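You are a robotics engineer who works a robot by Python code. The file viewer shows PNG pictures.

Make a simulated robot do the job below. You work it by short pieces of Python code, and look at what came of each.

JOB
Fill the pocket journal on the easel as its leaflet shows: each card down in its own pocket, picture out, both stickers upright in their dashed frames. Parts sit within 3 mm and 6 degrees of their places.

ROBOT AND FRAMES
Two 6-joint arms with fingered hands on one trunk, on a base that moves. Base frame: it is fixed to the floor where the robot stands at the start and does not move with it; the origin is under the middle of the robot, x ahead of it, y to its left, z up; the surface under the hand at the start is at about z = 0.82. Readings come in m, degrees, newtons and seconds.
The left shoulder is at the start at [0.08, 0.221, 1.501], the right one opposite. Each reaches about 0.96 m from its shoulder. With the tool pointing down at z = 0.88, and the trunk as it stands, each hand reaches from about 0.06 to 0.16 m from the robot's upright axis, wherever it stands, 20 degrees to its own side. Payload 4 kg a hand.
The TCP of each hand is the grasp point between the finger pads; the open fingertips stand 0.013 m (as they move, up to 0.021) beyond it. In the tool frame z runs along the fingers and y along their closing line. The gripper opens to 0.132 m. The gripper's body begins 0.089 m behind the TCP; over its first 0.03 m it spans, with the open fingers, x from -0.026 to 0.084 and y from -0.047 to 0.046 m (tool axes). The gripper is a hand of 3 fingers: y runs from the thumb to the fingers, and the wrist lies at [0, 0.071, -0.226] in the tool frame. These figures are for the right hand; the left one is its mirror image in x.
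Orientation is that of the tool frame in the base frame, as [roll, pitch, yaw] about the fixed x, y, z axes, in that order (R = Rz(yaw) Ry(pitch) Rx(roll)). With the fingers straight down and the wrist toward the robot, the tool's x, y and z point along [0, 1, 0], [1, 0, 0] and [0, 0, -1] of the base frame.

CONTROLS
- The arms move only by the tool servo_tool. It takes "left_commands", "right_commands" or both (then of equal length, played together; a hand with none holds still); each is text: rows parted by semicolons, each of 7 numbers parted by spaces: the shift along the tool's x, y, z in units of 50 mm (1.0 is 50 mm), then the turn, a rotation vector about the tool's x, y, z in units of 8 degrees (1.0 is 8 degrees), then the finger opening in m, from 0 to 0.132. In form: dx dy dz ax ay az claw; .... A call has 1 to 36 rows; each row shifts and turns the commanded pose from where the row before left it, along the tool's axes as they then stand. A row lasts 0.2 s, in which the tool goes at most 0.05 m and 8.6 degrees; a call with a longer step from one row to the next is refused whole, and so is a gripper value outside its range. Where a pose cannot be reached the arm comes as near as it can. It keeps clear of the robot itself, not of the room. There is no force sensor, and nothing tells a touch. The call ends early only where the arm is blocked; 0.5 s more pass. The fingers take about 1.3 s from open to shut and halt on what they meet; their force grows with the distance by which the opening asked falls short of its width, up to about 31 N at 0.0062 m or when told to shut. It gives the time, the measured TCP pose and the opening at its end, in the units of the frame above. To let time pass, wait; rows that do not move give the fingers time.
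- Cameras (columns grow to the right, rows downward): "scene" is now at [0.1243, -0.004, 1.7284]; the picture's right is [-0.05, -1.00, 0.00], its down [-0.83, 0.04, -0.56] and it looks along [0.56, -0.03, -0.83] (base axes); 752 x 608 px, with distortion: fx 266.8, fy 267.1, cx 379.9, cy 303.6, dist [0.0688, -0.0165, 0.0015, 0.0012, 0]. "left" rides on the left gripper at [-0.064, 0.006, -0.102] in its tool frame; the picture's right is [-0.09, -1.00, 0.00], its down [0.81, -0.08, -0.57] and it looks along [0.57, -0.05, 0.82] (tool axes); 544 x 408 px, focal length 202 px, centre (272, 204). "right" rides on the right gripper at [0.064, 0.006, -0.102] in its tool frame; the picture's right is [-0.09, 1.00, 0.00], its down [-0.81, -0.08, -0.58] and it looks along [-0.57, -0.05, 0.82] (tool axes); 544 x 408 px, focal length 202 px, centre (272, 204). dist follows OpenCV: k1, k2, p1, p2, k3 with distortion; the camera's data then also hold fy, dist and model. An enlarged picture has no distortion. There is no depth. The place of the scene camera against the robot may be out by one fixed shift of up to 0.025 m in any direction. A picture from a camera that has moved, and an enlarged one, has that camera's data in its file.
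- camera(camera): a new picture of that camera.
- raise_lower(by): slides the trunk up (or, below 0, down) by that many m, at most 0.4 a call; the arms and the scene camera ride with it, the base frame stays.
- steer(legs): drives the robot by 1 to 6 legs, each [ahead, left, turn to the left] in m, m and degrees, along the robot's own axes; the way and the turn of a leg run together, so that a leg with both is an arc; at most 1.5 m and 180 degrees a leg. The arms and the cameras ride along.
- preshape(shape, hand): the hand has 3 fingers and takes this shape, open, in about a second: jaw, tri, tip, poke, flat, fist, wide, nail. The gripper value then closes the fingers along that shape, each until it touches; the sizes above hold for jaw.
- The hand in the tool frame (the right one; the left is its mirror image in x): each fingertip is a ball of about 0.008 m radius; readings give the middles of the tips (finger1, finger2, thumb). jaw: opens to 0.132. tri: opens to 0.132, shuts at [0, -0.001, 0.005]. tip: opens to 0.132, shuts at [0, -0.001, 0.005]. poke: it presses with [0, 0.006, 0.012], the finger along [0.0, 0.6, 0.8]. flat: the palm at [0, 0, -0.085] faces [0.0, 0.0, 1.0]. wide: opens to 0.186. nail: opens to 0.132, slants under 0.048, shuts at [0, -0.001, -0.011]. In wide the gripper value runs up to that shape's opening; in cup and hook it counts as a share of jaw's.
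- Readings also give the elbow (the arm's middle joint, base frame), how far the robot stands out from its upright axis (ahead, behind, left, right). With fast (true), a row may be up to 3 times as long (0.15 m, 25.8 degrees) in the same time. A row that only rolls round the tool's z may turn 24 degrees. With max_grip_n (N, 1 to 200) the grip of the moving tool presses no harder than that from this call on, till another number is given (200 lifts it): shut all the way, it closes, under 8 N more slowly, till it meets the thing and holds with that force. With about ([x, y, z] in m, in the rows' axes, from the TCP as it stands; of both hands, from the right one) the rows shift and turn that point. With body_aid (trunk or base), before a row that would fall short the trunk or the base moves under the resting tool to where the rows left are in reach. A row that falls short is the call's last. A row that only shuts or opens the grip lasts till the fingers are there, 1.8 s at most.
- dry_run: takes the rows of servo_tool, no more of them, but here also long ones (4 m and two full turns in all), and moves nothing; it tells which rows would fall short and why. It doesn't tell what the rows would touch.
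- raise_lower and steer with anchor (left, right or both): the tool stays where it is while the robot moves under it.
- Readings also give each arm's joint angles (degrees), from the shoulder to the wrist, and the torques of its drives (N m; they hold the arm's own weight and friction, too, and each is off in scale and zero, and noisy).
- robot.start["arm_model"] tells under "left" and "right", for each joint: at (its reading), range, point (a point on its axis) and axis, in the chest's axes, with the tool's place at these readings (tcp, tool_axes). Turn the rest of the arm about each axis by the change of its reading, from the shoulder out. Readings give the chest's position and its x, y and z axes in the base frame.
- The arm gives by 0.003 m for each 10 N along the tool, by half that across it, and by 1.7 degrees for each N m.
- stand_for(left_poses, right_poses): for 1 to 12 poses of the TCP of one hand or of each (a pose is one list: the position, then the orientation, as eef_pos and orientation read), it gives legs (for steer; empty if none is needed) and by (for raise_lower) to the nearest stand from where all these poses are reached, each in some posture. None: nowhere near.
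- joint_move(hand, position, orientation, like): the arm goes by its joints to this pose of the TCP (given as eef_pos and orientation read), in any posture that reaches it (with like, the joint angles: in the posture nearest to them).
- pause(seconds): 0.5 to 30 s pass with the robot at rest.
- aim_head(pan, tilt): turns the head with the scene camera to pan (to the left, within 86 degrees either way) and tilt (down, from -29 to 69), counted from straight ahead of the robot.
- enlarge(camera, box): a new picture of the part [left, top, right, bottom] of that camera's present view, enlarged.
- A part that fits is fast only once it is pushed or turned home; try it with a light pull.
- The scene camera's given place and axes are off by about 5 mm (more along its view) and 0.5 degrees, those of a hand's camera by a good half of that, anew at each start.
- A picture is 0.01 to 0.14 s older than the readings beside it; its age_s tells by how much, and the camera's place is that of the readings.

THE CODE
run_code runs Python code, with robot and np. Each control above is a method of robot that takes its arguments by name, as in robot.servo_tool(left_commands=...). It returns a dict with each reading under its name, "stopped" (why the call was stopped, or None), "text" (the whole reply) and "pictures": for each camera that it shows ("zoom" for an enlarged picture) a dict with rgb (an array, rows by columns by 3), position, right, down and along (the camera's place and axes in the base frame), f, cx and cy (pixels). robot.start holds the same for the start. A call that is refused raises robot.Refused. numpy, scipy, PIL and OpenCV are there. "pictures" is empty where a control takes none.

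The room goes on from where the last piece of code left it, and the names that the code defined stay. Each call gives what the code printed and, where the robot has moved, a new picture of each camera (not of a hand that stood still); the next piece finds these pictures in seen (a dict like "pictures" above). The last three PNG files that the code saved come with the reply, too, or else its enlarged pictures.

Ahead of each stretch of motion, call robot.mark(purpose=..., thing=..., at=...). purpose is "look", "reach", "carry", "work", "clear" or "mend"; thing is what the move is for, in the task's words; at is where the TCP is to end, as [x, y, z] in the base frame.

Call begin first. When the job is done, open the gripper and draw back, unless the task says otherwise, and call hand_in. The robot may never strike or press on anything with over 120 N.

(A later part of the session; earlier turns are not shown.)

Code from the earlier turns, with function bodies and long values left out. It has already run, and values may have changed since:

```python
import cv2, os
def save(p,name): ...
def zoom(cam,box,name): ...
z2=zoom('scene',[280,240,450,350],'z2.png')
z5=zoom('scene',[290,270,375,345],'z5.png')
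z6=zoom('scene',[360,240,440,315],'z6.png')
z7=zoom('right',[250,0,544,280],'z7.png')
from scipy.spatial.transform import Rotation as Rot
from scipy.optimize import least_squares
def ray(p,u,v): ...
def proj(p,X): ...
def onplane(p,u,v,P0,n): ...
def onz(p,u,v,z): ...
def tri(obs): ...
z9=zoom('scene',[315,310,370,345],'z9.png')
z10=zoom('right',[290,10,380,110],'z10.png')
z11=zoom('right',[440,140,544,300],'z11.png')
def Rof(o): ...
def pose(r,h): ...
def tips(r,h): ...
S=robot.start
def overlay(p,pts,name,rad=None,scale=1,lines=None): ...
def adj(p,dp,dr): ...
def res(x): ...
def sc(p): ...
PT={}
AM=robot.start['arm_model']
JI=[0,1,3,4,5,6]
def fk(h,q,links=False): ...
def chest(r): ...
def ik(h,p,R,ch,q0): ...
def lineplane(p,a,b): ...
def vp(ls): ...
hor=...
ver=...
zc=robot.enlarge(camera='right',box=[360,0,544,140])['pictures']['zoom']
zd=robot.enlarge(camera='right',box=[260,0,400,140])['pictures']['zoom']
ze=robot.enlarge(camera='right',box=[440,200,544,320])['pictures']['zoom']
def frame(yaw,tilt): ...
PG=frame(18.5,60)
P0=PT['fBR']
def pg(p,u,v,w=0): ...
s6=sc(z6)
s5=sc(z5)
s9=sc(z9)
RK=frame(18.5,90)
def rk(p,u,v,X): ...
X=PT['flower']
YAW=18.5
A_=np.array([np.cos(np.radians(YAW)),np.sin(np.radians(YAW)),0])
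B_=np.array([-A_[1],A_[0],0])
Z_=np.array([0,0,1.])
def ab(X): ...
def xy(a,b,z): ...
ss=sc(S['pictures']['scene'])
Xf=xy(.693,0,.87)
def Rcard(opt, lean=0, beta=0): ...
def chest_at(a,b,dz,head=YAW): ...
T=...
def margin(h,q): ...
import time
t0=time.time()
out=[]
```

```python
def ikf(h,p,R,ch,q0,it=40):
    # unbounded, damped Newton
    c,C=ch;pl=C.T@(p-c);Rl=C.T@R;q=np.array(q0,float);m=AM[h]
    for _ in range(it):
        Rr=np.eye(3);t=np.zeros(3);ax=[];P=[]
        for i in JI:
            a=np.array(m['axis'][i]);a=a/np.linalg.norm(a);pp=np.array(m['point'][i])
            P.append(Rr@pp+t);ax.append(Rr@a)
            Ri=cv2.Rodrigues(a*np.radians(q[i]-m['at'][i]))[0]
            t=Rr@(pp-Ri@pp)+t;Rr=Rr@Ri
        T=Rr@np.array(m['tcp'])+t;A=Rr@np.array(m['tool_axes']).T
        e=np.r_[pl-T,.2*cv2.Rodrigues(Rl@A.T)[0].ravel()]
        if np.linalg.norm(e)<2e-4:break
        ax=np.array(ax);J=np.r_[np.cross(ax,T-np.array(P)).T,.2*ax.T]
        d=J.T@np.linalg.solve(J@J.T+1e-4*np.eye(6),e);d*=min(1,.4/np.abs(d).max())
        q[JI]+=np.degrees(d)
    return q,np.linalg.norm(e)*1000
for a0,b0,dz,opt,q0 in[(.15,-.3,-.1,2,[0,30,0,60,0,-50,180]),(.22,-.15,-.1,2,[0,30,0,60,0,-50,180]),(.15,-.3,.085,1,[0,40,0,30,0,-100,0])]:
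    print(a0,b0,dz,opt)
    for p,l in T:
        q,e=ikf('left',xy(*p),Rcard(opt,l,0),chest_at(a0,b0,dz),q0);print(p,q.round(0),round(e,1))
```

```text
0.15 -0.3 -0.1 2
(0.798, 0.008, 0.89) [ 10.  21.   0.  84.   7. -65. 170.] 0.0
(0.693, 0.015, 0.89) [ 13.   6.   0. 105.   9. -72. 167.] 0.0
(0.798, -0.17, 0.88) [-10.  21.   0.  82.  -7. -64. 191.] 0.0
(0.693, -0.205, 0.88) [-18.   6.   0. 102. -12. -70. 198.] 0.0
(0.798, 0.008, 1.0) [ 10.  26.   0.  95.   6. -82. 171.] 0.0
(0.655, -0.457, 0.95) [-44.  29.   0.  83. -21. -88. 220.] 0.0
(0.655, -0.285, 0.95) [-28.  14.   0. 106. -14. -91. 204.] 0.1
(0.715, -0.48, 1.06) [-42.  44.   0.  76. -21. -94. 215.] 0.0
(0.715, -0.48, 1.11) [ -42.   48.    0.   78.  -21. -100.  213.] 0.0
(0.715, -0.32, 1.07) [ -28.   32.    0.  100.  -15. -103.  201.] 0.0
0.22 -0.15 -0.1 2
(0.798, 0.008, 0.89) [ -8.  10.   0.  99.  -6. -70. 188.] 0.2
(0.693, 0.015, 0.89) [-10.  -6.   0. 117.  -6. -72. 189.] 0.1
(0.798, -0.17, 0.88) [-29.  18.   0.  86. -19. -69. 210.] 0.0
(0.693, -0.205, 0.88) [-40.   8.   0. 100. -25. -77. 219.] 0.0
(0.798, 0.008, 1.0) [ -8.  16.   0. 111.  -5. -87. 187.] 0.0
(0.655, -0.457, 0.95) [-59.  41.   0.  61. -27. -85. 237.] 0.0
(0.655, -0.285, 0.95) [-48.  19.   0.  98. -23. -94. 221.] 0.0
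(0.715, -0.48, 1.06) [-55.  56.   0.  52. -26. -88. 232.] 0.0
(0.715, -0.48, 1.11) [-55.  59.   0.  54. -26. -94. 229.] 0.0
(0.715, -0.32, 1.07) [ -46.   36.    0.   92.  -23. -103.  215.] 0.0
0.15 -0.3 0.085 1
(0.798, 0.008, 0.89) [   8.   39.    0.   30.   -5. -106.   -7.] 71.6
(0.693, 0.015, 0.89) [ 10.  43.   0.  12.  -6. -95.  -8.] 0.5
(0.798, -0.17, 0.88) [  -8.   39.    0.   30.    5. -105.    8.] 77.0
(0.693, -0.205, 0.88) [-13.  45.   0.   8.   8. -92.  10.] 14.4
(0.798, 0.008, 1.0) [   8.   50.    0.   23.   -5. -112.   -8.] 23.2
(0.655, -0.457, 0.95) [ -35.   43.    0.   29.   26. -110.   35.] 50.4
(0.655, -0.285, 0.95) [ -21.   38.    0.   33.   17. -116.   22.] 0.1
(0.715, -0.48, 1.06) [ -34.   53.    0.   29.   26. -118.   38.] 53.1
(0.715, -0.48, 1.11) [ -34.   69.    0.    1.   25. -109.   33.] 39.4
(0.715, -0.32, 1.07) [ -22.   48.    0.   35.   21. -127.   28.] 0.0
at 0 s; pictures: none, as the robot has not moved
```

```python
from scipy.interpolate import CubicSpline, PchipInterpolator
from scipy.spatial.transform import RotationSpline, Slerp
c0,C0=chest(S)
for dx,dy in[(.17,0),(.19,0.0),(.19,.02)]:
    ch=(c0+[dx,dy,0],C0);print(dx,dy)
    for p,l in T:
        q,e=ikf('left',xy(*p),Rcard(2,l,0),ch,[0,30,0,60,0,-50,-160]);print('  ',p,q.round(0),round(e,1))
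def Rdir(az,el,roll=0):
    # tool z at azimuth az (left of the table normal) and elevation el, tool y up
    a=np.radians(az);e=np.radians(el);h=A_*np.cos(a)+B_*np.sin(a)
    z=h*np.cos(e)+Z_*np.sin(e);y=-h*np.sin(e)+Z_*np.cos(e)
    return np.stack([np.cross(y,z),y,z],1)@Rot.from_euler('z',roll,degrees=True).as_matrix()
ch=(c0+[.18,0,0],C0)
def camof(h,p,R):
    s=1 if h=='right' else -1
    al=np.array([-.57*s,-.05,.82]);ri=np.array([-.09,1*s,0]);dn=np.array([-.81*s,-.08,-.58])
    return dict(position=p+R@np.array([.064*s,.006,-.102]),right=R@ri,down=R@dn,along=R@al,f=202,cx=272,cy=204)
mouth=[P0+PG@np.array([u,v,0])/1000 for u,v in[(-78,-78),(163,-78),(-48,115),(165,115)]]
for p,az,el in[((.48,-.44,1.0),30,-15),((.47,-.46,1.0),35,-15),((.47,-.50,1.0),40,-15)]:
    R=Rdir(az,el);q,e=ikf('right',xy(*p),R,ch,[0,0,0,90,0,-60,0]);print(p,q.round(0),e)
    print(proj(camof('right',xy(*p),R),mouth).round(0).tolist(),[ab(ch[0]+ch[1]@x).round(2) for x in fk('right',q,True)[2][2:5:2]])
```

```text
0.17 0
   (0.798, 0.008, 0.89) [   3.    9.    0.   84.  -12.  -55. -160.] 0.0
   (0.693, 0.015, 0.89) [  -1.   -7.    0.  102.  -15.  -58. -157.] 0.0
   (0.798, -0.17, 0.88) [ -17.   22.    0.   64.  -27.  -55. -135.] 0.1
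   (0.693, -0.205, 0.88) [ -28.   12.    0.   78.  -31.  -64. -126.] 0.0
   (0.798, 0.008, 1.0) [   3.   10.    0.  101.  -11.  -72. -164.] 0.1
   (0.655, -0.457, 0.95) [ -44.   56.    0.   18.  -31.  -61. -106.] 15.5
   (0.655, -0.285, 0.95) [ -35.   22.    0.   78.  -26.  -80. -127.] 0.0
   (0.715, -0.48, 1.06) [ -40.   67.    0.   15.  -28.  -66. -114.] 25.3
   (0.715, -0.48, 1.11) [ -40.   69.    0.   19.  -28.  -71. -116.] 8.1
   (0.715, -0.32, 1.07) [ -32.   35.    0.   75.  -24.  -89. -134.] 0.0
0.19 0.0
   (0.798, 0.008, 0.89) [   3.    6.    0.   88.  -12.  -56. -161.] 0.1
   (0.693, 0.015, 0.89) [  -1.  -10.    0.  105.  -15.  -57. -156.] 0.0
   (0.798, -0.17, 0.88) [ -18.   19.    0.   69.  -27.  -57. -135.] 0.1
   (0.693, -0.205, 0.88) [ -29.    9.    0.   82.  -32.  -65. -125.] 0.0
   (0.798, 0.008, 1.0) [   3.    7.    0.  104.  -11.  -73. -165.] 0.1
   (0.655, -0.457, 0.95) [ -45.   58.    0.   12.  -33.  -59. -102.] 0.4
   (0.655, -0.285, 0.95) [ -36.   19.    0.   82.  -26.  -82. -126.] 0.0
   (0.715, -0.48, 1.06) [ -41.   65.    0.   17.  -30.  -67. -112.] 5.2
   (0.715, -0.48, 1.11) [ -41.   64.    0.   28.  -28.  -76. -117.] 0.1
   (0.715, -0.32, 1.07) [ -33.   33.    0.   80.  -25.  -91. -134.] 0.0
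0.19 0.02
   (0.798, 0.008, 0.89) [  -0.    5.    0.   88.  -14.  -56. -157.] 0.1
   (0.693, 0.015, 0.89) [  -5.  -10.    0.  105.  -17.  -58. -152.] 0.0
   (0.798, -0.17, 0.88) [ -20.   20.    0.   67.  -28.  -57. -133.] 0.1
   (0.693, -0.205, 0.88) [ -31.   11.    0.   80.  -33.  -66. -123.] 0.0
   (0.798, 0.008, 1.0) [  -0.    7.    0.  104.  -12.  -74. -162.] 0.1
   (0.655, -0.457, 0.95) [ -46.   56.    0.   18.  -32.  -62. -104.] 15.6
   (0.655, -0.285, 0.95) [ -38.   21.    0.   79.  -26.  -81. -124.] 0.1
   (0.715, -0.48, 1.06) [ -42.   64.    0.   20.  -29.  -69. -113.] 22.8
   (0.715, -0.48, 1.11) [ -42.   74.    0.    6.  -30.  -67. -110.] 5.5
   (0.715, -0.32, 1.07) [ -35.   34.    0.   77.  -25.  -91. -132.] 0.1
(0.48, -0.44, 1.0) [ 43. -16.   0. 112.  35. -96. -88.] 0.0007917793571898112
[[219.0, 59.0], [215.0, 228.0], [339.0, 101.0], [329.0, 227.0]] [array([ 0.15, -0.24,  1.13]), array([ 0.31, -0.54,  1.13])]
(0.47, -0.46, 1.0) [  47.  -11.    0.  108.   35. -101.  -94.] 0.007033303006020392
[[228.0, 66.0], [217.0, 223.0], [338.0, 108.0], [329.0, 228.0]] [array([ 0.16, -0.26,  1.13]), array([ 0.31, -0.57,  1.13])]
(0.47, -0.5, 1.0) [  49.   -3.    0.  100.   35. -105. -100.] 0.07505121384823392
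[[235.0, 58.0], [217.0, 207.0], [339.0, 103.0], [329.0, 218.0]] [array([ 0.18, -0.31,  1.12]), array([ 0.32, -0.63,  1.13])]
at 0 s; pictures: none, as the robot has not moved
```

```python
DR=np.array([.215,-.02,0]);ch=(c0+DR,C0)
for p,l in T:
    q,e=ikf('left',xy(*p),Rcard(2,l,0),ch,[0,30,0,60,0,-50,-160]);print('  ',p,q.round(0),round(e,1))
LAST=S
CMD={h:[*pose(S,h),.132] for h in('left','right')}
def rows_from(h,seq):
    p,R,g=CMD[h];out=[]
    for p2,R2,g2 in seq:
        d=R.T@(p2-p)/.05;a=np.degrees(Rot.from_matrix(R.T@R2).as_rotvec())/8
        out.append(' '.join('%.5f'%x for x in[*d,*a])+' %.4f'%g2);p,R=p2,R2
    return '; '.join(out)
def path(h,wps,n=None,v=.035,w=7.,ease=True,start=None):
    """smooth path through waypoints (p,R,g); v m and w degrees per row at most"""
    W=[tuple(start or CMD[h])]+list(wps)
    P=np.array([x[0] for x in W]);Rs=Rot.from_matrix(np.array([x[1] for x in W]));G=np.array([x[2] for x in W])
    seg=[max(np.linalg.norm(P[i+1]-P[i])/v,np.degrees((Rs[i].inv()*Rs[i+1]).magnitude())/w,.3) for i in range(len(W)-1)]
    t=np.r_[0,np.cumsum(seg)];fp=PchipInterpolator(t,P);fr=Slerp(t,Rs)
    m=n or int(np.ceil(t[-1]+(2 if ease else 0)))
    while True:
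        k=np.arange(m)+.5;sp=np.minimum(1,np.minimum(k,m-k)/2.) if ease else np.ones(m)
        s=np.minimum(np.cumsum(sp)/sp.sum()*t[-1],t[-1])
        seq=[(fp(x),fr(x).as_matrix(),float(np.interp(x,t,G))) for x in s]
        Q=[W[0]]+seq
        ok=all(np.linalg.norm(Q[i+1][0]-Q[i][0])<.049 and np.degrees(Rot.from_matrix(Q[i][1].T@Q[i+1][1]).magnitude())<8.4 for i in range(m))
        if ok or n: 
            if not ok: print('too fast')
            return seq
        m+=1
def pad(seq,n): return seq+[seq[-1]]*(n-len(seq))
def args(left,right):
    n=max(len(left or []),len(right or []));kw={}
    if left: kw['left_commands']=rows_from('left',pad(left,n))
    if right: kw['right_commands']=rows_from('right',pad(right,n))
    return kw
def report(r,hs=('left','right')):
    for h in hs:
        p,R=pose(r,h);print(h,'abz',ab(p),'err mm',((p-CMD[h][0])*1000).round(1),'deg',np.degrees(Rot.from_matrix(R@CMD[h][1].T).as_rotvec()).round(2),'grip',r[h+'_grip_width'],'q',r[h+'_joint angles'])
    print('stopped',r['stopped'],'t',r['clock'])
def go(left=None,right=None,**k):
    global LAST
    r=robot.servo_tool(**args(left,right),**k);LAST=r
    if left: CMD['left']=list(left[-1])
    if right: CMD['right']=list(right[-1])
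    report(r,[h for h,s in(('left',left),('right',right)) if s]);return r
def dry(left=None,right=None):
    r=robot.dry_run(**args(left,right));print(r['text'][:900])
def check(h,seq,ch=None,q=None,every=3):
    ch=ch or chest(LAST);q=q if q is not None else LAST[h+'_joint angles']
    for i,(p,R,g) in enumerate(seq):
        q,e=ikf(h,p,R,ch,q)
        if i%every==0 or i==len(seq)-1 or margin(h,q)<3 or e>1: print(i,ab(p).round(3),q.round(0),round(e,1),round(margin(h,q),0))
    return q
# left: turn over the table to the card grip, by the way the joints go
pL=xy(.775,-.15,1.0)-DR;RL=Rcard(2)
q0=np.array(S['left_joint angles']);q1,e=ikf('left',pL,RL,chest(S),[0,30,0,60,0,-50,-140]);print(q1,e)
p0=CMD['left'][0];wl=[]
for s,dz in((.25,.05),(.5,.07),(.75,.05)):
    wl.append((p0+(pL-p0)*s+[0,0,dz],C0@fk('left',q0+(q1-q0)*s)[1],.132+(.03-.132)*s))
wl.append((pL,RL,.03))
L=path('left',wl,w=7.5);check('left',L)
pR=xy(.475,-.47,1.0)-DR;RR=Rdir(33,-15)
pr0,Rr0,_=CMD['right'];sl=Slerp([0,1],Rot.from_matrix([Rr0,RR]))
Rq=path('right',[(pr0+[-.06,-.01,0],sl(.12).as_matrix(),.132),(pR,RR,.132)],n=len(L));check('right',Rq)
dry(L,Rq)
```

```text
(0.798, 0.008, 0.89) [   6.    2.    0.   93.  -10.  -56. -165.] 0.0
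   (0.693, 0.015, 0.89) [   3.  -14.    0.  108.  -12.  -56. -161.] 0.1
   (0.798, -0.17, 0.88) [ -16.   14.    0.   76.  -26.  -58. -138.] 0.1
   (0.693, -0.205, 0.88) [ -29.    4.    0.   88.  -31.  -66. -127.] 0.0
   (0.798, 0.008, 1.0) [   6.    4.    0.  109.   -9.  -74. -168.] 0.0
   (0.655, -0.457, 0.95) [ -45.   42.    0.   44.  -30.  -73. -111.] 0.1
   (0.655, -0.285, 0.95) [ -36.   14.    0.   89.  -26.  -83. -127.] 0.1
   (0.715, -0.48, 1.06) [ -41.   53.    0.   42.  -28.  -79. -119.] 0.1
   (0.715, -0.48, 1.11) [ -41.   53.    0.   49.  -27.  -86. -122.] 0.0
   (0.715, -0.32, 1.07) [ -33.   28.    0.   88.  -24.  -94. -135.] 0.1
[ -15.6357   10.2447    0.      100.8048  -21.7054  -77.2094 -147.5205] 0.0017477698547357454
0 [ 0.759 -0.023  0.99 ] [   0.   37.    0.   59.   -0. -107.   -2.] 0.1 8.0
3 [ 0.737 -0.027  1.019] [   1.   31.    0.   74.   -4. -110.  -23.] 0.0 5.0
6 [ 0.713 -0.033  1.042] [   2.   27.    0.   84.   -6. -109.  -45.] 0.0 6.0
9 [ 0.689 -0.038  1.058] [   1.   24.    0.   90.   -9. -107.  -67.] 0.0 8.0
12 [ 0.665 -0.043  1.063] [   0.   22.    0.   94.  -10. -102.  -87.] 0.0 13.0
15 [ 0.641 -0.049  1.056] [  -2.   20.    0.   96.  -13.  -97. -106.] 0.0 18.0
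18 [ 0.617 -0.054  1.043] [  -6.   17.    0.   99.  -15.  -91. -123.] 0.0 24.0
21 [ 0.593 -0.059  1.02 ] [ -12.   14.    0.  100.  -19.  -83. -138.] 0.0 32.0
24 [ 0.577 -0.063  1.   ] [ -16.   10.    0.  101.  -22.  -77. -148.] 0.0 24.0
0 [ 0.577 -0.378  0.985] [  -4.   56.    0.   21.    3. -117.    4.] 0.1 -2.0
1 [ 0.562 -0.375  0.985] [  -4.   45.    0.   43.    3. -125.    3.] 0.2 -10.0
2 [ 0.542 -0.372  0.985] [  -3.   38.    0.   57.    2. -129.    0.] 0.0 -14.0
3 [ 0.524 -0.37   0.985] [  -3.   32.    0.   67.    2. -131.   -3.] 0.0 -16.0
4 [ 0.508 -0.368  0.985] [  -2.   27.    0.   75.    2. -131.   -6.] 0.0 -16.0
5 [ 0.493 -0.367  0.985] [  -1.   23.    0.   82.    2. -131.   -9.] 0.0 -16.0
6 [ 0.477 -0.366  0.985] [  -0.   18.    0.   89.    2. -130.  -12.] 0.0 -15.0
7 [ 0.462 -0.365  0.986] [   1.   14.    0.   94.    2. -128.  -16.] 0.0 -13.0
8 [ 0.447 -0.364  0.986] [   3.   10.    0.   99.    3. -127.  -19.] 0.0 -12.0
9 [ 0.432 -0.363  0.986] [   4.    7.    0.  104.    3. -125.  -23.] 0.0 -10.0
10 [ 0.418 -0.363  0.987] [   6.    3.    0.  107.    4. -122.  -26.] 0.0 -7.0
11 [ 0.404 -0.363  0.987] [   8.   -0.    0.  111.    5. -119.  -30.] 0.0 -4.0
12 [ 0.39  -0.363  0.988] [  11.   -3.    0.  114.    7. -117.  -35.] 0.0 -2.0
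13 [ 0.377 -0.363  0.989] [  14.   -6.    0.  116.    8. -114.  -39.] 0.0 1.0
15 [ 0.352 -0.364  0.991] [  20.  -11.    0.  119.   12. -108.  -49.] 0.0 7.0
18 [ 0.318 -0.368  0.994] [  31.  -16.    0.  119.   20. -102.  -67.] 0.0 13.0
21 [ 0.291 -0.376  0.997] [  43.  -17.    0.  116.   29. -100.  -85.] 0.0 15.0
24 [ 0.277 -0.383  1.   ] [  49.  -16.    0.  112.   35. -101.  -95.] 0.1 14.0
right hand would fall short: row 1, 2, 3, 4, 5, 6, 7, 8, 9, 10, 11, 12, 13, 14, 15, 16, 17, 18, 19, 20, 21, 22, 23, 24 (row 1: joint 5 at its end (1 is at the shoulder); short by 0.005 m and 1.0 degrees; another posture of the arm reaches the last pose; with body_aid the robot looks for a place from which the rows are in reach)
left fingertips at the last pose, as now bent (base frame): [[0.492, 0.112, 0.997], [0.499, 0.089, 0.997], [0.637, 0.148, 0.998]]
right fingertips at the last pose, as now bent (base frame): [[0.386, -0.249, 1.072], [0.405, -0.264, 1.072], [0.371, -0.287, 0.928]]
at 0 s; pictures: scene
```

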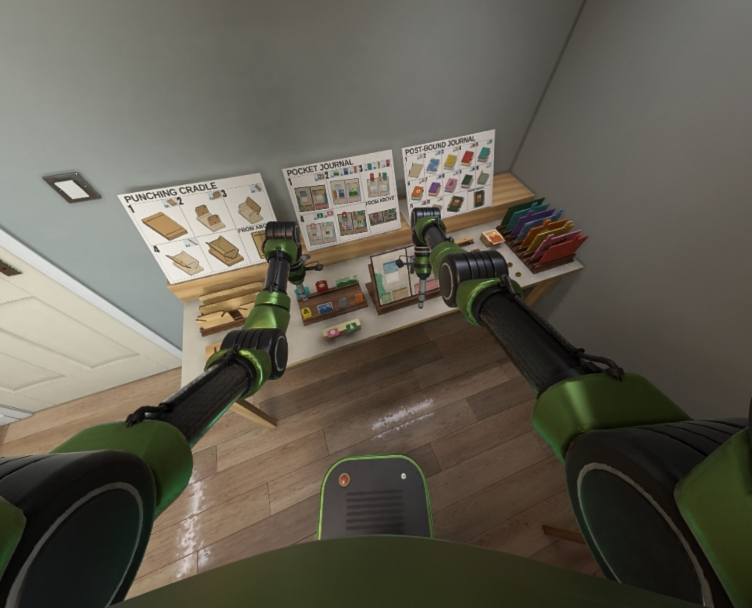

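```python
def ipol(Ra,Rb,s): return Slerp([0,1],Rot.from_matrix([Ra,Rb]))(s).as_matrix()
wr=[(pr0+[-.004,0,.0],Rot.from_euler('y',-5,degrees=True).as_matrix()@Rr0,.132),
    (pr0+[-.06,-.01,-.003],Rot.from_euler('y',-30,degrees=True).as_matrix()@Rr0,.132),
    (pr0+[-.17,-.035,0.0],Rot.from_euler('zy',[10,-55],degrees=True).as_matrix()@Rr0,.132),(pR,RR,.132)]
Rq=path('right',wr,n=len(L));check('right',Rq,every=2)
for p,R,g in Rq[:8]: print((PG.T@(p+R@np.array([0.012,.074,.005])-P0)*1000).round(0))
dry(L,Rq)
```

```text
0 [ 0.582 -0.379  0.985] [  -4.   58.    0.   17.    3. -114.    4.] 0.2 1.0
1 [ 0.579 -0.378  0.985] [  -4.   48.    0.   38.    3. -121.    5.] 0.0 -6.0
2 [ 0.573 -0.376  0.985] [  -4.   41.    0.   52.    3. -123.    5.] 0.0 -8.0
3 [ 0.564 -0.375  0.984] [  -5.   35.    0.   63.    2. -123.    5.] 0.1 -8.0
4 [ 0.553 -0.373  0.983] [  -5.   29.    0.   72.    2. -122.    5.] 0.0 -7.0
5 [ 0.54  -0.372  0.982] [  -5.   24.    0.   80.    1. -120.    5.] 0.0 -5.0
6 [ 0.527 -0.37   0.982] [  -5.   19.    0.   87.    1. -118.    5.] 0.0 -3.0
7 [ 0.512 -0.368  0.982] [  -5.   13.    0.   94.   -0. -115.    4.] 0.0 0.0
8 [ 0.493 -0.366  0.982] [  -5.    8.    0.  100.   -2. -111.    3.] 0.0 4.0
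10 [ 0.449 -0.36   0.983] [  -6.   -4.    0.  112.   -5. -102.   -0.] 0.0 13.0
12 [ 0.41  -0.358  0.985] [ -5. -15.   0. 119.  -8. -89.  -2.] 0.0 26.0
14 [ 0.381 -0.359  0.987] [  4. -21.   0. 122.   0. -83. -18.] 0.0 25.0
16 [ 0.353 -0.361  0.989] [ 16. -25.   0. 124.  10. -80. -38.] 0.0 23.0
18 [ 0.327 -0.365  0.991] [ 28. -25.   0. 123.  20. -83. -59.] 0.0 24.0
20 [ 0.304 -0.37   0.995] [ 39. -23.   0. 120.  28. -90. -76.] 0.0 25.0
22 [ 0.285 -0.378  0.998] [ 47. -19.   0. 115.  33. -97. -90.] 0.0 18.0
24 [ 0.277 -0.383  1.   ] [  49.  -16.    0.  112.   35. -101.  -95.] 0.1 14.0
[46. 29. 35.]
[45. 31. 40.]
[43. 33. 48.]
[41. 33. 59.]
[39. 32. 72.]
[37. 29. 87.]
[ 35.  26. 103.]
[ 31.  21. 121.]
right hand would fall short: row 2, 3, 4, 5, 6, 7, 8, 9, 10, 11, 12, 13, 14, 15, 16, 17, 18, 19, 20, 21, 22, 23, 24 (row 2: joint 3 at its end (1 is at the shoulder); short by 0.005 m and 4.0 degrees; another posture of the arm reaches the last pose; with body_aid the robot looks for a place from which the rows are in reach)
left fingertips at the last pose, as now bent (base frame): [[0.492, 0.112, 0.997], [0.499, 0.089, 0.997], [0.637, 0.148, 0.998]]
right fingertips at the last pose, as now bent (base frame): [[0.386, -0.249, 1.072], [0.404, -0.264, 1.072], [0.371, -0.287, 0.928]]
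at 0 s; pictures: scene
```

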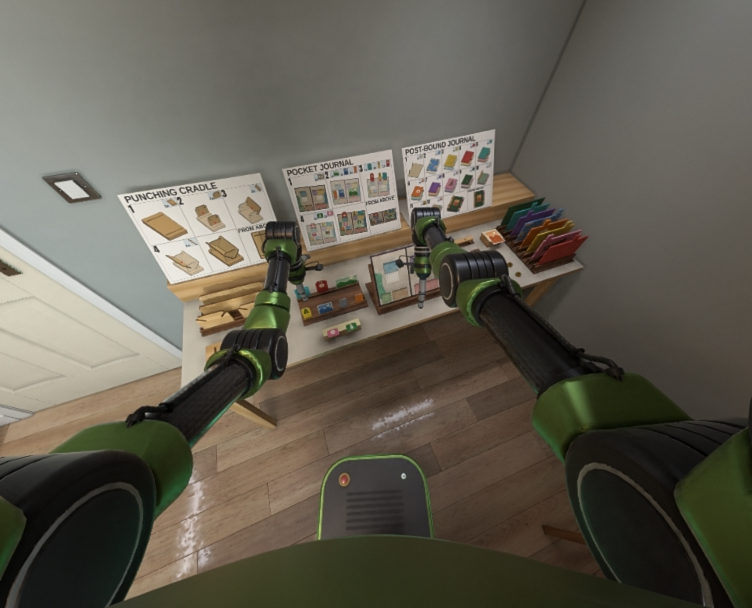

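```python
def jpath(h,qs,n,p_end,R_end,g0,g1,ch=None):
    c,C=ch or chest(LAST);qs=np.array(qs,float);f=PchipInterpolator(np.linspace(0,1,len(qs)),qs)
    k=np.arange(n)+.5;sp=np.minimum(1,np.minimum(k,n-k)/2.);s=np.cumsum(sp)/sp.sum()
    T0,A0=fk(h,qs[0]);T1,A1=fk(h,qs[-1]);d0=CMD[h][0]-(c+C@T0);d1=p_end-(c+C@T1)
    r0=Rot.from_matrix(CMD[h][1]@(C@A0).T).as_rotvec();r1=Rot.from_matrix(R_end@(C@A1).T).as_rotvec();seq=[]
    for x in s:
        Tt,A=fk(h,f(min(x,1)));seq.append((c+C@Tt+d0+(d1-d0)*x,Rot.from_rotvec(r0+(r1-r0)*x).as_matrix()@C@A,g0+(g1-g0)*x))
    return seq
qa=np.array(S['right_joint angles']);qb,e=ikf('right',pR,RR,chest(S),[49,-16,0,112,35,-101,-95])
qm=np.array([8,14,0,78,8,-103,-22.])
Rq=jpath('right',[qa,qm,qb],len(L),pR,RR,.132,.132);check('right',Rq,every=2)
for p,R,g in Rq[:14]: print((PG.T@(p+R@np.array([0.012,.074,.005])-P0)*1000).round(0),ab(p+R@np.array([0.0,-.074,.005])).round(3))
dry(L,Rq)
```

```text
0 [ 0.583 -0.379  0.98 ] [  -4.   59.    0.   14.    3. -112.    4.] 3.0 3.0
1 [ 0.586 -0.38   0.967] [  -4.   59.    0.   12.    3. -108.    4.] 1.1 7.0
2 [ 0.587 -0.382  0.951] [  -4.   53.    0.   23.    3. -109.    3.] 0.1 6.0
4 [ 0.582 -0.388  0.926] [  -2.   43.    0.   39.    4. -108.   -0.] 0.1 7.0
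6 [ 0.568 -0.395  0.909] [  -0.   34.    0.   51.    4. -106.   -5.] 0.0 9.0
8 [ 0.547 -0.402  0.9  ] [   2.   26.    0.   62.    6. -105.  -11.] 0.0 10.0
10 [ 0.519 -0.405  0.896] [   5.   19.    0.   71.    7. -103.  -17.] 0.0 12.0
12 [ 0.486 -0.405  0.895] [   9.   13.    0.   79.    8. -103.  -24.] 0.0 12.0
14 [ 0.45  -0.404  0.901] [  13.    7.    0.   87.   11. -102.  -32.] 0.0 13.0
16 [ 0.413 -0.403  0.914] [  19.    1.    0.   94.   15. -102.  -43.] 0.0 13.0
18 [ 0.374 -0.4    0.934] [  27.   -5.    0.  100.   20. -101.  -56.] 0.0 14.0
20 [ 0.335 -0.394  0.96 ] [  35.  -10.    0.  105.   25. -101.  -71.] 0.0 14.0
22 [ 0.297 -0.387  0.987] [  44.  -14.    0.  110.   32. -101.  -87.] 0.0 14.0
24 [ 0.277 -0.383  1.   ] [  49.  -16.    0.  112.   35. -101.  -95.] 0.1 14.0
[46. 25. 31.] [ 0.513 -0.356  0.974]
[47. 18. 24.] [ 0.516 -0.357  0.957]
[49.  9. 17.] [ 0.518 -0.36   0.937]
[51. -0. 14.] [ 0.517 -0.363  0.919]
[53. -8. 14.] [ 0.514 -0.367  0.904]
[ 56. -16.  17.] [ 0.51  -0.371  0.891]
[ 58. -23.  23.] [ 0.503 -0.376  0.88 ]
[ 60. -30.  31.] [ 0.494 -0.38   0.872]
[ 62. -37.  42.] [ 0.484 -0.384  0.865]
[ 63. -44.  55.] [ 0.472 -0.388  0.86 ]
[ 63. -51.  70.] [ 0.458 -0.39   0.856]
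[ 62. -58.  86.] [ 0.443 -0.392  0.853]
[ 59. -65. 102.] [ 0.428 -0.393  0.851]
[ 58. -71. 121.] [ 0.412 -0.393  0.851]
every row is in reach
left fingertips at the last pose, as now bent (base frame): [[0.492, 0.112, 0.997], [0.499, 0.089, 0.997], [0.637, 0.148, 0.998]]
right fingertips at the last pose, as now bent (base frame): [[0.386, -0.249, 1.072], [0.405, -0.264, 1.072], [0.371, -0.287, 0.928]]
at 0 s; pictures: scene
```

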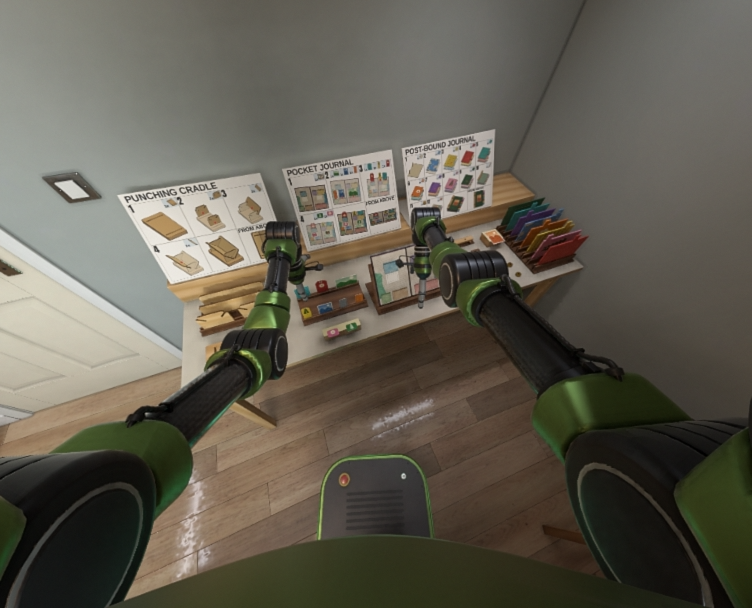

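```python
Ry=lambda d,z=0:Rot.from_euler('zy',[z,-d],degrees=True).as_matrix()
wr=[(pr0+[.006,0,-.003],Ry(8)@Rr0,.132),(pr0+[.002,0,-.002],Ry(20)@Rr0,.132),(pr0+[-.045,-.008,.003],Ry(40)@Rr0,.132),
    (pr0+[-.17,-.04,0.01],Rot.from_euler('z',15,degrees=True).as_matrix()@Ry(58)@Rr0,.132),(pR,RR,.132)]
Rq=path('right',wr,n=len(L));check('right',Rq,every=2)
for p,R,g in Rq[:10]: print((PG.T@(p+R@np.array([0.012,.074,.005])-P0)*1000).round(0),ab(p+R@np.array([0.0,-.074,.005])).round(3))
dry(L,Rq)
```

```text
0 [ 0.584 -0.379  0.984] [  -4.   61.    0.   12.    3. -111.    4.] 1.2 4.0
1 [ 0.587 -0.38   0.983] [  -4.   52.    0.   30.    3. -117.    5.] 0.2 -2.0
2 [ 0.588 -0.381  0.982] [  -4.   45.    0.   43.    2. -119.    5.] 0.0 -4.0
3 [ 0.587 -0.381  0.982] [  -5.   40.    0.   53.    2. -119.    5.] 0.1 -4.0
4 [ 0.585 -0.38   0.983] [  -5.   36.    0.   61.    2. -118.    5.] 0.0 -3.0
5 [ 0.581 -0.379  0.983] [  -5.   31.    0.   68.    1. -116.    5.] 0.0 -1.0
6 [ 0.573 -0.377  0.984] [  -5.   26.    0.   76.    1. -115.    5.] 0.0 0.0
7 [ 0.561 -0.376  0.986] [  -5.   21.    0.   83.    1. -112.    5.] 0.0 3.0
8 [ 0.547 -0.374  0.987] [  -5.   16.    0.   90.    0. -109.    5.] 0.0 6.0
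10 [ 0.512 -0.369  0.99 ] [  -4.    7.    0.  101.    0. -104.    0.] 0.0 11.0
12 [ 0.461 -0.365  0.992] [ -0.  -5.   0. 112.   2. -97.  -8.] 0.0 18.0
14 [ 0.414 -0.363  0.995] [  6. -15.   0. 119.   6. -88. -19.] 0.0 27.0
16 [ 0.378 -0.364  0.996] [ 15. -20.   0. 121.  13. -85. -37.] 0.0 26.0
18 [ 0.344 -0.367  0.998] [ 27. -22.   0. 121.  22. -87. -56.] 0.0 26.0
20 [ 0.314 -0.372  0.999] [ 38. -21.   0. 119.  29. -91. -74.] 0.0 24.0
22 [ 0.288 -0.378  1.   ] [ 46. -18.   0. 115.  33. -98. -89.] 0.0 17.0
24 [ 0.277 -0.383  1.   ] [  49.  -16.    0.  112.   35. -101.  -95.] 0.1 14.0
[46. 29. 33.] [ 0.514 -0.356  0.978]
[47. 33. 31.] [ 0.517 -0.357  0.972]
[48. 38. 33.] [ 0.519 -0.358  0.965]
[47. 43. 38.] [ 0.52  -0.358  0.96 ]
[46. 47. 44.] [ 0.52  -0.358  0.955]
[45. 50. 52.] [ 0.519 -0.358  0.95 ]
[42. 50. 64.] [ 0.513 -0.357  0.946]
[40. 49. 80.] [ 0.504 -0.357  0.942]
[37. 46. 98.] [ 0.494 -0.356  0.939]
[ 33.  42. 116.] [ 0.482 -0.356  0.936]
right hand would fall short: row 2, 3, 4, 5, 6, 7, 8, 9, 10, 11, 12, 13, 14, 15, 16, 17, 18, 19, 20, 21, 22, 23, 24 (row 2: joint 5 at its end (1 is at the shoulder); short by 0.002 m and 4.0 degrees; another posture of the arm reaches the last pose; with body_aid the robot looks for a place from which the rows are in reach)
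left fingertips at the last pose, as now bent (base frame): [[0.492, 0.112, 0.997], [0.499, 0.089, 0.997], [0.637, 0.148, 0.998]]
right fingertips at the last pose, as now bent (base frame): [[0.386, -0.249, 1.072], [0.404, -0.264, 1.072], [0.371, -0.287, 0.929]]
at 0 s; pictures: scene
```

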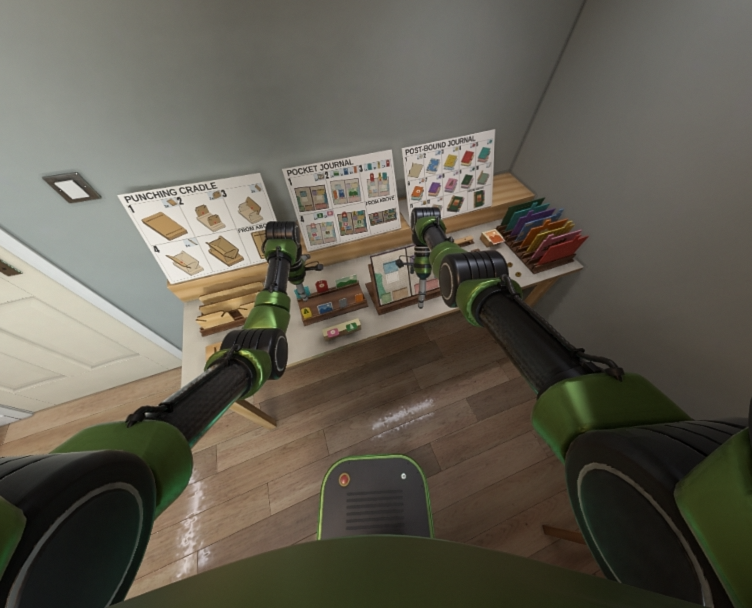

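```python
wr=[(pr0+[.005,0,-.012],Ry(8)@Rr0,.132),(pr0+[.002,0,-.025],Ry(20)@Rr0,.132),(pr0+[-.045,-.008,-.025],Ry(40)@Rr0,.132),
    (pr0+[-.17,-.04,-0.008],Rot.from_euler('z',15,degrees=True).as_matrix()@Ry(58)@Rr0,.132),(pR,RR,.132)]
Rq=path('right',wr,n=len(L));check('right',Rq,every=2)
for p,R,g in Rq[:8]: print((PG.T@(p+R@np.array([0.012,.074,.005])-P0)*1000).round(0),ab(p+R@np.array([0.0,-.074,.005])).round(3))
dry(L,Rq)
```

```text
0 [ 0.583 -0.379  0.983] [  -4.   61.    0.   12.    3. -111.    4.] 1.3 4.0
1 [ 0.586 -0.38   0.978] [  -4.   52.    0.   28.    3. -116.    5.] 0.0 -1.0
2 [ 0.587 -0.381  0.971] [  -4.   46.    0.   41.    2. -117.    5.] 0.0 -2.0
3 [ 0.586 -0.38   0.965] [  -5.   40.    0.   50.    2. -116.    5.] 0.1 -1.0
4 [ 0.585 -0.38   0.96 ] [  -5.   36.    0.   57.    2. -114.    5.] 0.0 1.0
5 [ 0.582 -0.379  0.96 ] [  -5.   31.    0.   64.    1. -113.    5.] 0.0 2.0
6 [ 0.573 -0.378  0.96 ] [  -5.   26.    0.   72.    1. -111.    5.] 0.0 4.0
8 [ 0.547 -0.374  0.96 ] [  -5.   16.    0.   86.    0. -105.    5.] 0.0 10.0
10 [ 0.512 -0.369  0.962] [ -4.   6.   0.  97.   0. -99.   0.] 0.0 16.0
12 [ 0.462 -0.365  0.968] [ -0.  -5.   0. 109.   2. -93.  -8.] 0.0 22.0
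14 [ 0.414 -0.363  0.976] [  5. -15.   0. 116.   6. -85. -19.] 0.0 30.0
16 [ 0.378 -0.364  0.982] [ 15. -20.   0. 119.  13. -83. -37.] 0.0 28.0
18 [ 0.344 -0.367  0.987] [ 27. -22.   0. 119.  22. -85. -56.] 0.0 28.0
20 [ 0.314 -0.372  0.992] [ 38. -21.   0. 118.  29. -90. -74.] 0.0 25.0
22 [ 0.288 -0.378  0.998] [ 46. -18.   0. 114.  33. -97. -89.] 0.0 18.0
24 [ 0.277 -0.383  1.   ] [  49.  -16.    0.  112.   35. -101.  -95.] 0.1 14.0
[46. 28. 32.] [ 0.513 -0.356  0.977]
[47. 29. 30.] [ 0.516 -0.357  0.967]
[47. 29. 29.] [ 0.519 -0.358  0.955]
[47. 27. 30.] [ 0.519 -0.358  0.942]
[46. 27. 33.] [ 0.52  -0.358  0.932]
[45. 29. 40.] [ 0.519 -0.358  0.926]
[43. 29. 52.] [ 0.513 -0.357  0.921]
[40. 26. 67.] [ 0.504 -0.357  0.916]
right hand would fall short: row 2, 3, 4, 5, 6, 7, 8, 9, 10, 11, 12, 13, 14, 15, 16, 17, 18, 19, 20, 21, 22, 23, 24 (row 2: joint 5 at its end (1 is at the shoulder); short by 0.005 m and 4.0 degrees; another posture of the arm reaches the last pose; with body_aid the robot looks for a place from which the rows are in reach)
left fingertips at the last pose, as now bent (base frame): [[0.492, 0.112, 0.997], [0.499, 0.089, 0.997], [0.637, 0.148, 0.998]]
right fingertips at the last pose, as now bent (base frame): [[0.386, -0.249, 1.072], [0.405, -0.264, 1.072], [0.371, -0.287, 0.928]]
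at 0 s; pictures: scene
```

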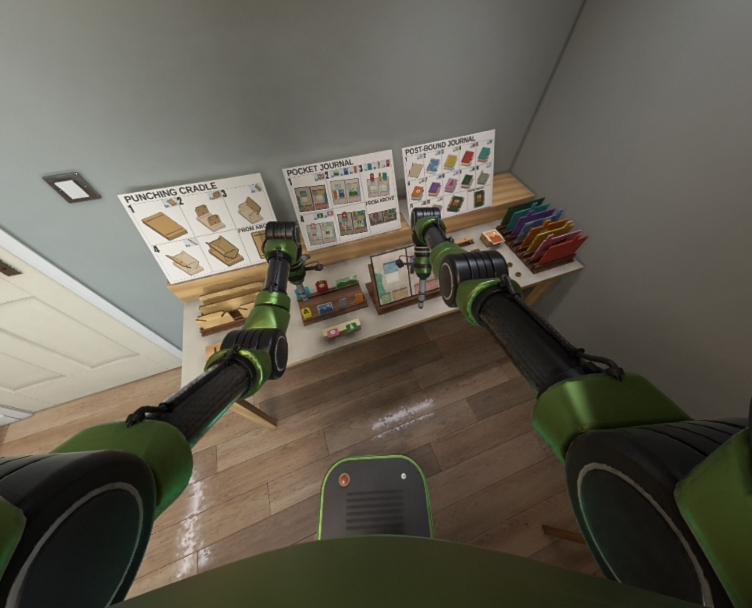

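```python
wr=[(pr0+[.007,0,-.026],Ry(8)@Rr0,.105),(pr0+[.001,0,-.048],Ry(20)@Rr0,.092),(pr0+[-.045,-.008,-.045],Ry(40)@Rr0,.092),
    (pr0+[-.17,-.04,-0.02],Rot.from_euler('z',15,degrees=True).as_matrix()@Ry(58)@Rr0,.092),(pR,RR,.092)]
Rq=path('right',wr,n=len(L));check('right',Rq,every=2)
for p,R,g in Rq[:8]: print((PG.T@(p+R@np.array([0.012,.008+g/2,.008])-P0)*1000).round(0),ab(p+R@np.array([0.0,-.008-g/2,.005])).round(3))
r=robot.dry_run(**args(L,Rq));print(r['text'][:400])
```

```text
0 [ 0.584 -0.379  0.981] [  -4.   60.    0.   12.    3. -111.    4.] 2.3 4.0
2 [ 0.589 -0.381  0.956] [  -4.   47.    0.   35.    2. -113.    5.] 0.0 2.0
4 [ 0.584 -0.38   0.937] [  -5.   36.    0.   53.    2. -110.    5.] 0.1 5.0
6 [ 0.571 -0.377  0.937] [  -5.   26.    0.   69.    1. -107.    5.] 0.0 8.0
8 [ 0.546 -0.373  0.939] [  -5.   15.    0.   83.    0. -102.    5.] 0.0 13.0
10 [ 0.512 -0.369  0.943] [ -4.   6.   0.  95.   0. -96.   0.] 0.0 19.0
12 [ 0.462 -0.365  0.953] [ -0.  -5.   0. 106.   2. -91.  -8.] 0.0 24.0
14 [ 0.414 -0.363  0.964] [  5. -15.   0. 114.   6. -83. -19.] 0.0 32.0
16 [ 0.378 -0.364  0.972] [ 15. -20.   0. 117.  13. -81. -37.] 0.0 30.0
18 [ 0.345 -0.367  0.98 ] [ 27. -22.   0. 118.  22. -84. -57.] 0.0 29.0
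20 [ 0.315 -0.372  0.988] [ 37. -21.   0. 117.  29. -90. -75.] 0.0 25.0
22 [ 0.289 -0.378  0.996] [ 46. -18.   0. 114.  33. -97. -89.] 0.0 18.0
24 [ 0.277 -0.383  1.   ] [  49.  -16.    0.  112.   35. -101.  -95.] 0.1 14.0
[46. 23. 31.] [ 0.516 -0.357  0.974]
[45. 15. 28.] [ 0.525 -0.36   0.958]
[44.  5. 28.] [ 0.534 -0.363  0.941]
[42. -3. 28.] [ 0.536 -0.363  0.926]
[40. -9. 32.] [ 0.537 -0.364  0.915]
[39. -9. 39.] [ 0.535 -0.363  0.911]
[37. -9. 49.] [ 0.528 -0.363  0.908]
[ 35. -12.  63.] [ 0.519 -0.362  0.905]
every row is in reach
left fingertips at the last pose, as now bent (base frame): [[0.492, 0.112, 0.997], [0.499, 0.089, 0.997], [0.637, 0.148, 0.998]]
right fingertips at the last pose, as now bent (base frame): [[0.386, -0.249, 1.072], [0.405, -0.264, 1.072], [0.371, -0.287, 0.928]]
at 0 s; pictures: scene
```

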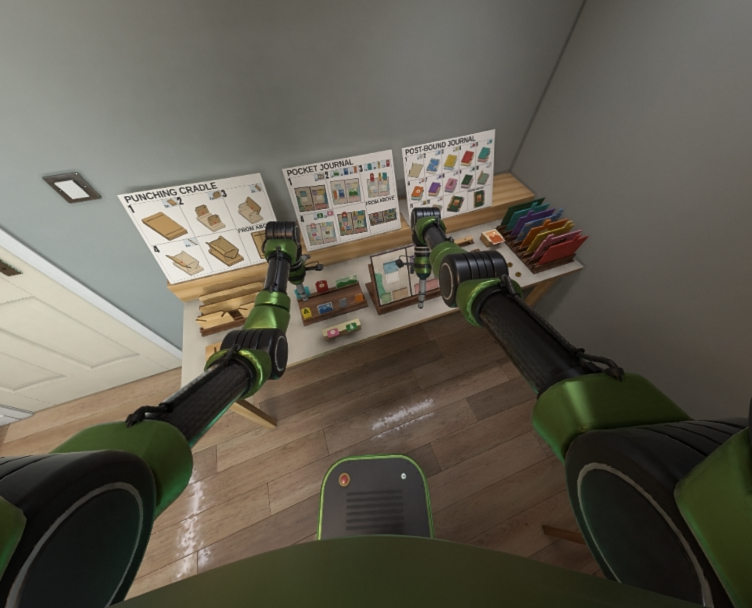

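```python
PICS={}
def shot(name,cam,box=None,show=None):
    r=robot.enlarge(camera=cam,box=box) if box is not None else robot.camera(camera=cam)
    p=r['pictures']['zoom' if box is not None else cam];p=dict(p);p['cam']=cam;p['st']=LAST;PICS[name]=p
    if show: save(p,show)
    return p
shot('L0a','left',[250,0,360,90]);shot('L0b','left',[255,60,385,210]);shot('L0c','left',[380,30,470,200]);shot('L0d','left',[484,10,544,130])
robot.mark(purpose='reach',thing='green landscape card',at=[float(x) for x in xy(.798,-.17,.882)])
r=go(L,Rq)
```

```text
left abz [ 0.5777 -0.0613  1.0026] err mm [-0.2  1.5  2.6] deg [ 0.16  0.16 -0.3 ] grip 0.0303 q [-15.8, 10.0, 0.0, 101.8, -21.8, -77.9, -147.9]
right abz [ 0.2736 -0.3807  0.9999] err mm [-4.3  0.8 -0.1] deg [-0.   0.  -0.2] grip 0.0912 q [50.2, -16.9, 0.0, 112.7, 35.0, -101.3, -96.2]
stopped None t 6.3
at 6 s; pictures: scene, right, left, 031_zoom.png, 032_zoom.png, 033_zoom.png
```

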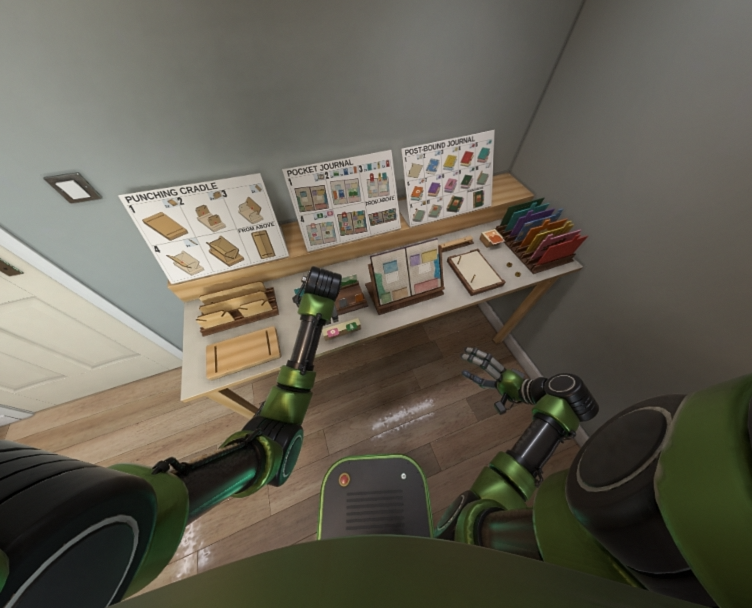

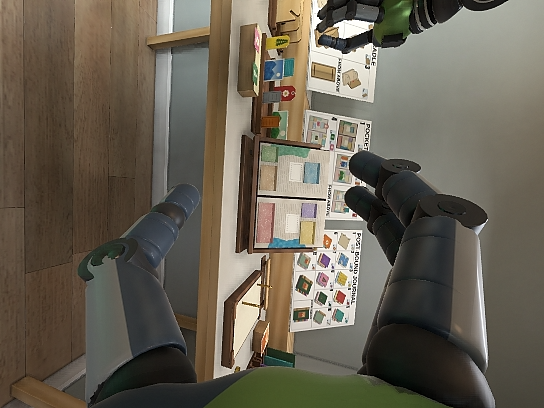

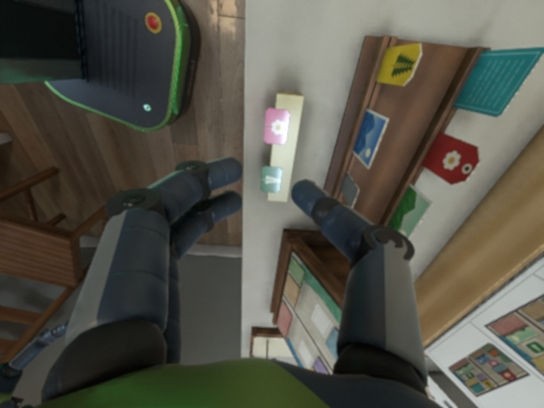

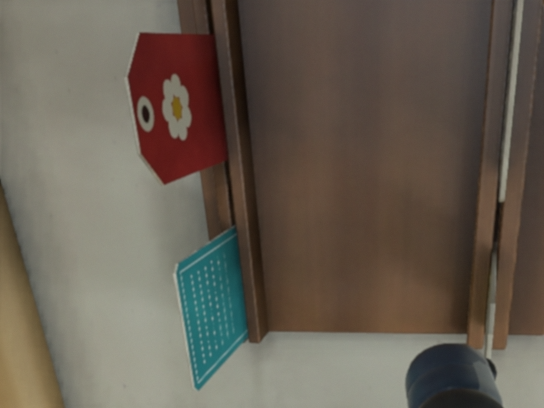

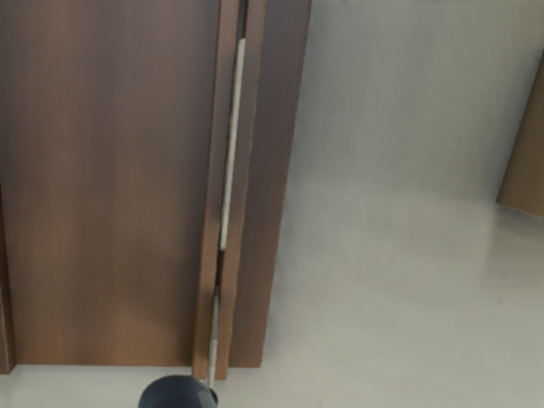

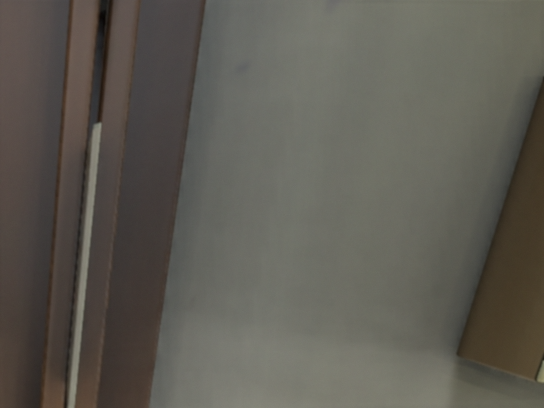

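```python
print(LAST['text'])
PICS['L1']=dict(seen['left'],cam='left',st=LAST);PICS['R1']=dict(seen['right'],cam='right',st=LAST)
shot('L1s','left',[225,85,335,210],'a.png');shot('L1f','left',[320,30,440,180],'b.png');shot('L1b','left',[395,35,544,200],'c.png')
```

```text
clock: 6.3
left_eef_pos: [0.5673, 0.1252, 1.0026]
left_orientation: [179.9, 0.2, -71.8]
left_grip_width: 0.0303
left_shape: jaw
left_fingertips: [[-0.0117, 0.0235, 0.0047], [0.0123, 0.0228, 0.0052], [0.0003, -0.0231, 0.0043]]
left_joint angles: [-15.8, 10.0, 0.0, 101.8, -21.8, -77.9, -147.9]
left_joint torques: [-0.02, 14.03, 0.55, 11.26, -0.36, 0.5, -0.09]
left_elbow: [0.1804, 0.1952, 1.1393]
right_eef_pos: [0.3803, -0.2742, 0.9999]
right_orientation: [105.0, 0.0, 141.3]
right_grip_width: 0.0912
right_shape: jaw
right_fingertips: [[0.012, 0.0521, 0.006], [-0.0124, 0.0527, 0.0045], [-0.0004, -0.0544, 0.0044]]
right_joint angles: [50.2, -16.9, 0.0, 112.7, 35.0, -101.3, -96.2]
right_joint torques: [-0.61, 2.93, -0.84, 8.04, 0.77, -0.65, 0.15]
right_elbow: [0.0356, -0.1643, 1.1308]
left joints allow a turn about the tool's z of: [20.0, -70.0]
right joints allow a turn about the tool's z of: [20.0, -70.0]
trunk travel left (down, up): [-0.753, 0.087]
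robot x, y, heading: [0.0006, -0.0031, 0.1]
stands out: [0.632, 0.29, 0.309, 0.496]
chest position: [0.0023, -0.0008, 1.5007]
chest axes: [[1.0, 0.0, -0.0016], [0.0, 1.0, 0.0004], [0.0016, -0.0004, 1.0]]
head pan, tilt: [-2.7, 55.6]
at 6 s; pictures: a.png, b.png, c.png
```

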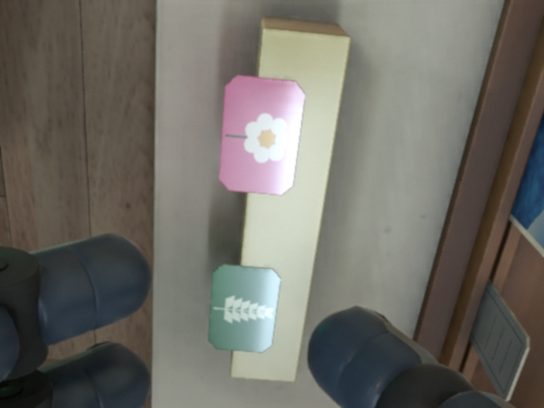

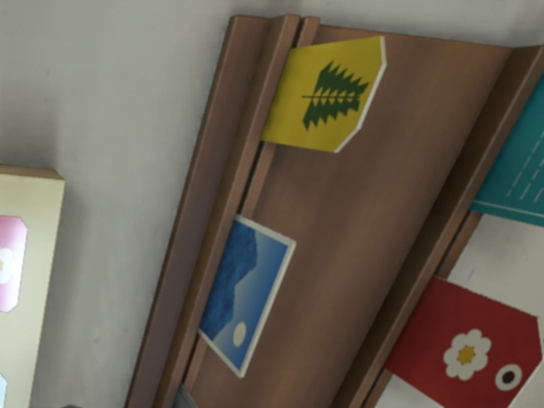

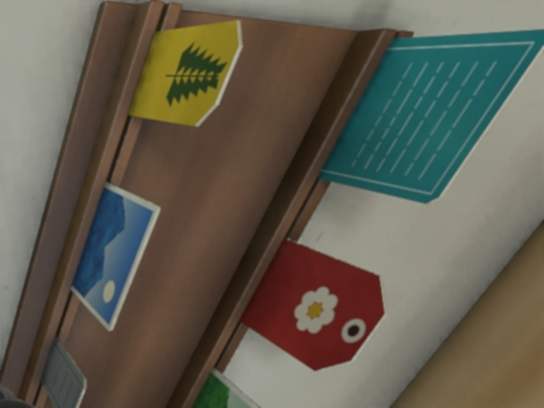

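```python
shot('R1j','right',[225,130,355,255],'a.png');shot('R1r','right',[215,15,325,140],'b.png');shot('S1j','scene',[362,232,452,318],'c.png');shot('L1g','left',[330,160,450,250])
```

```text
at 6 s; pictures: a.png, b.png, c.png
```

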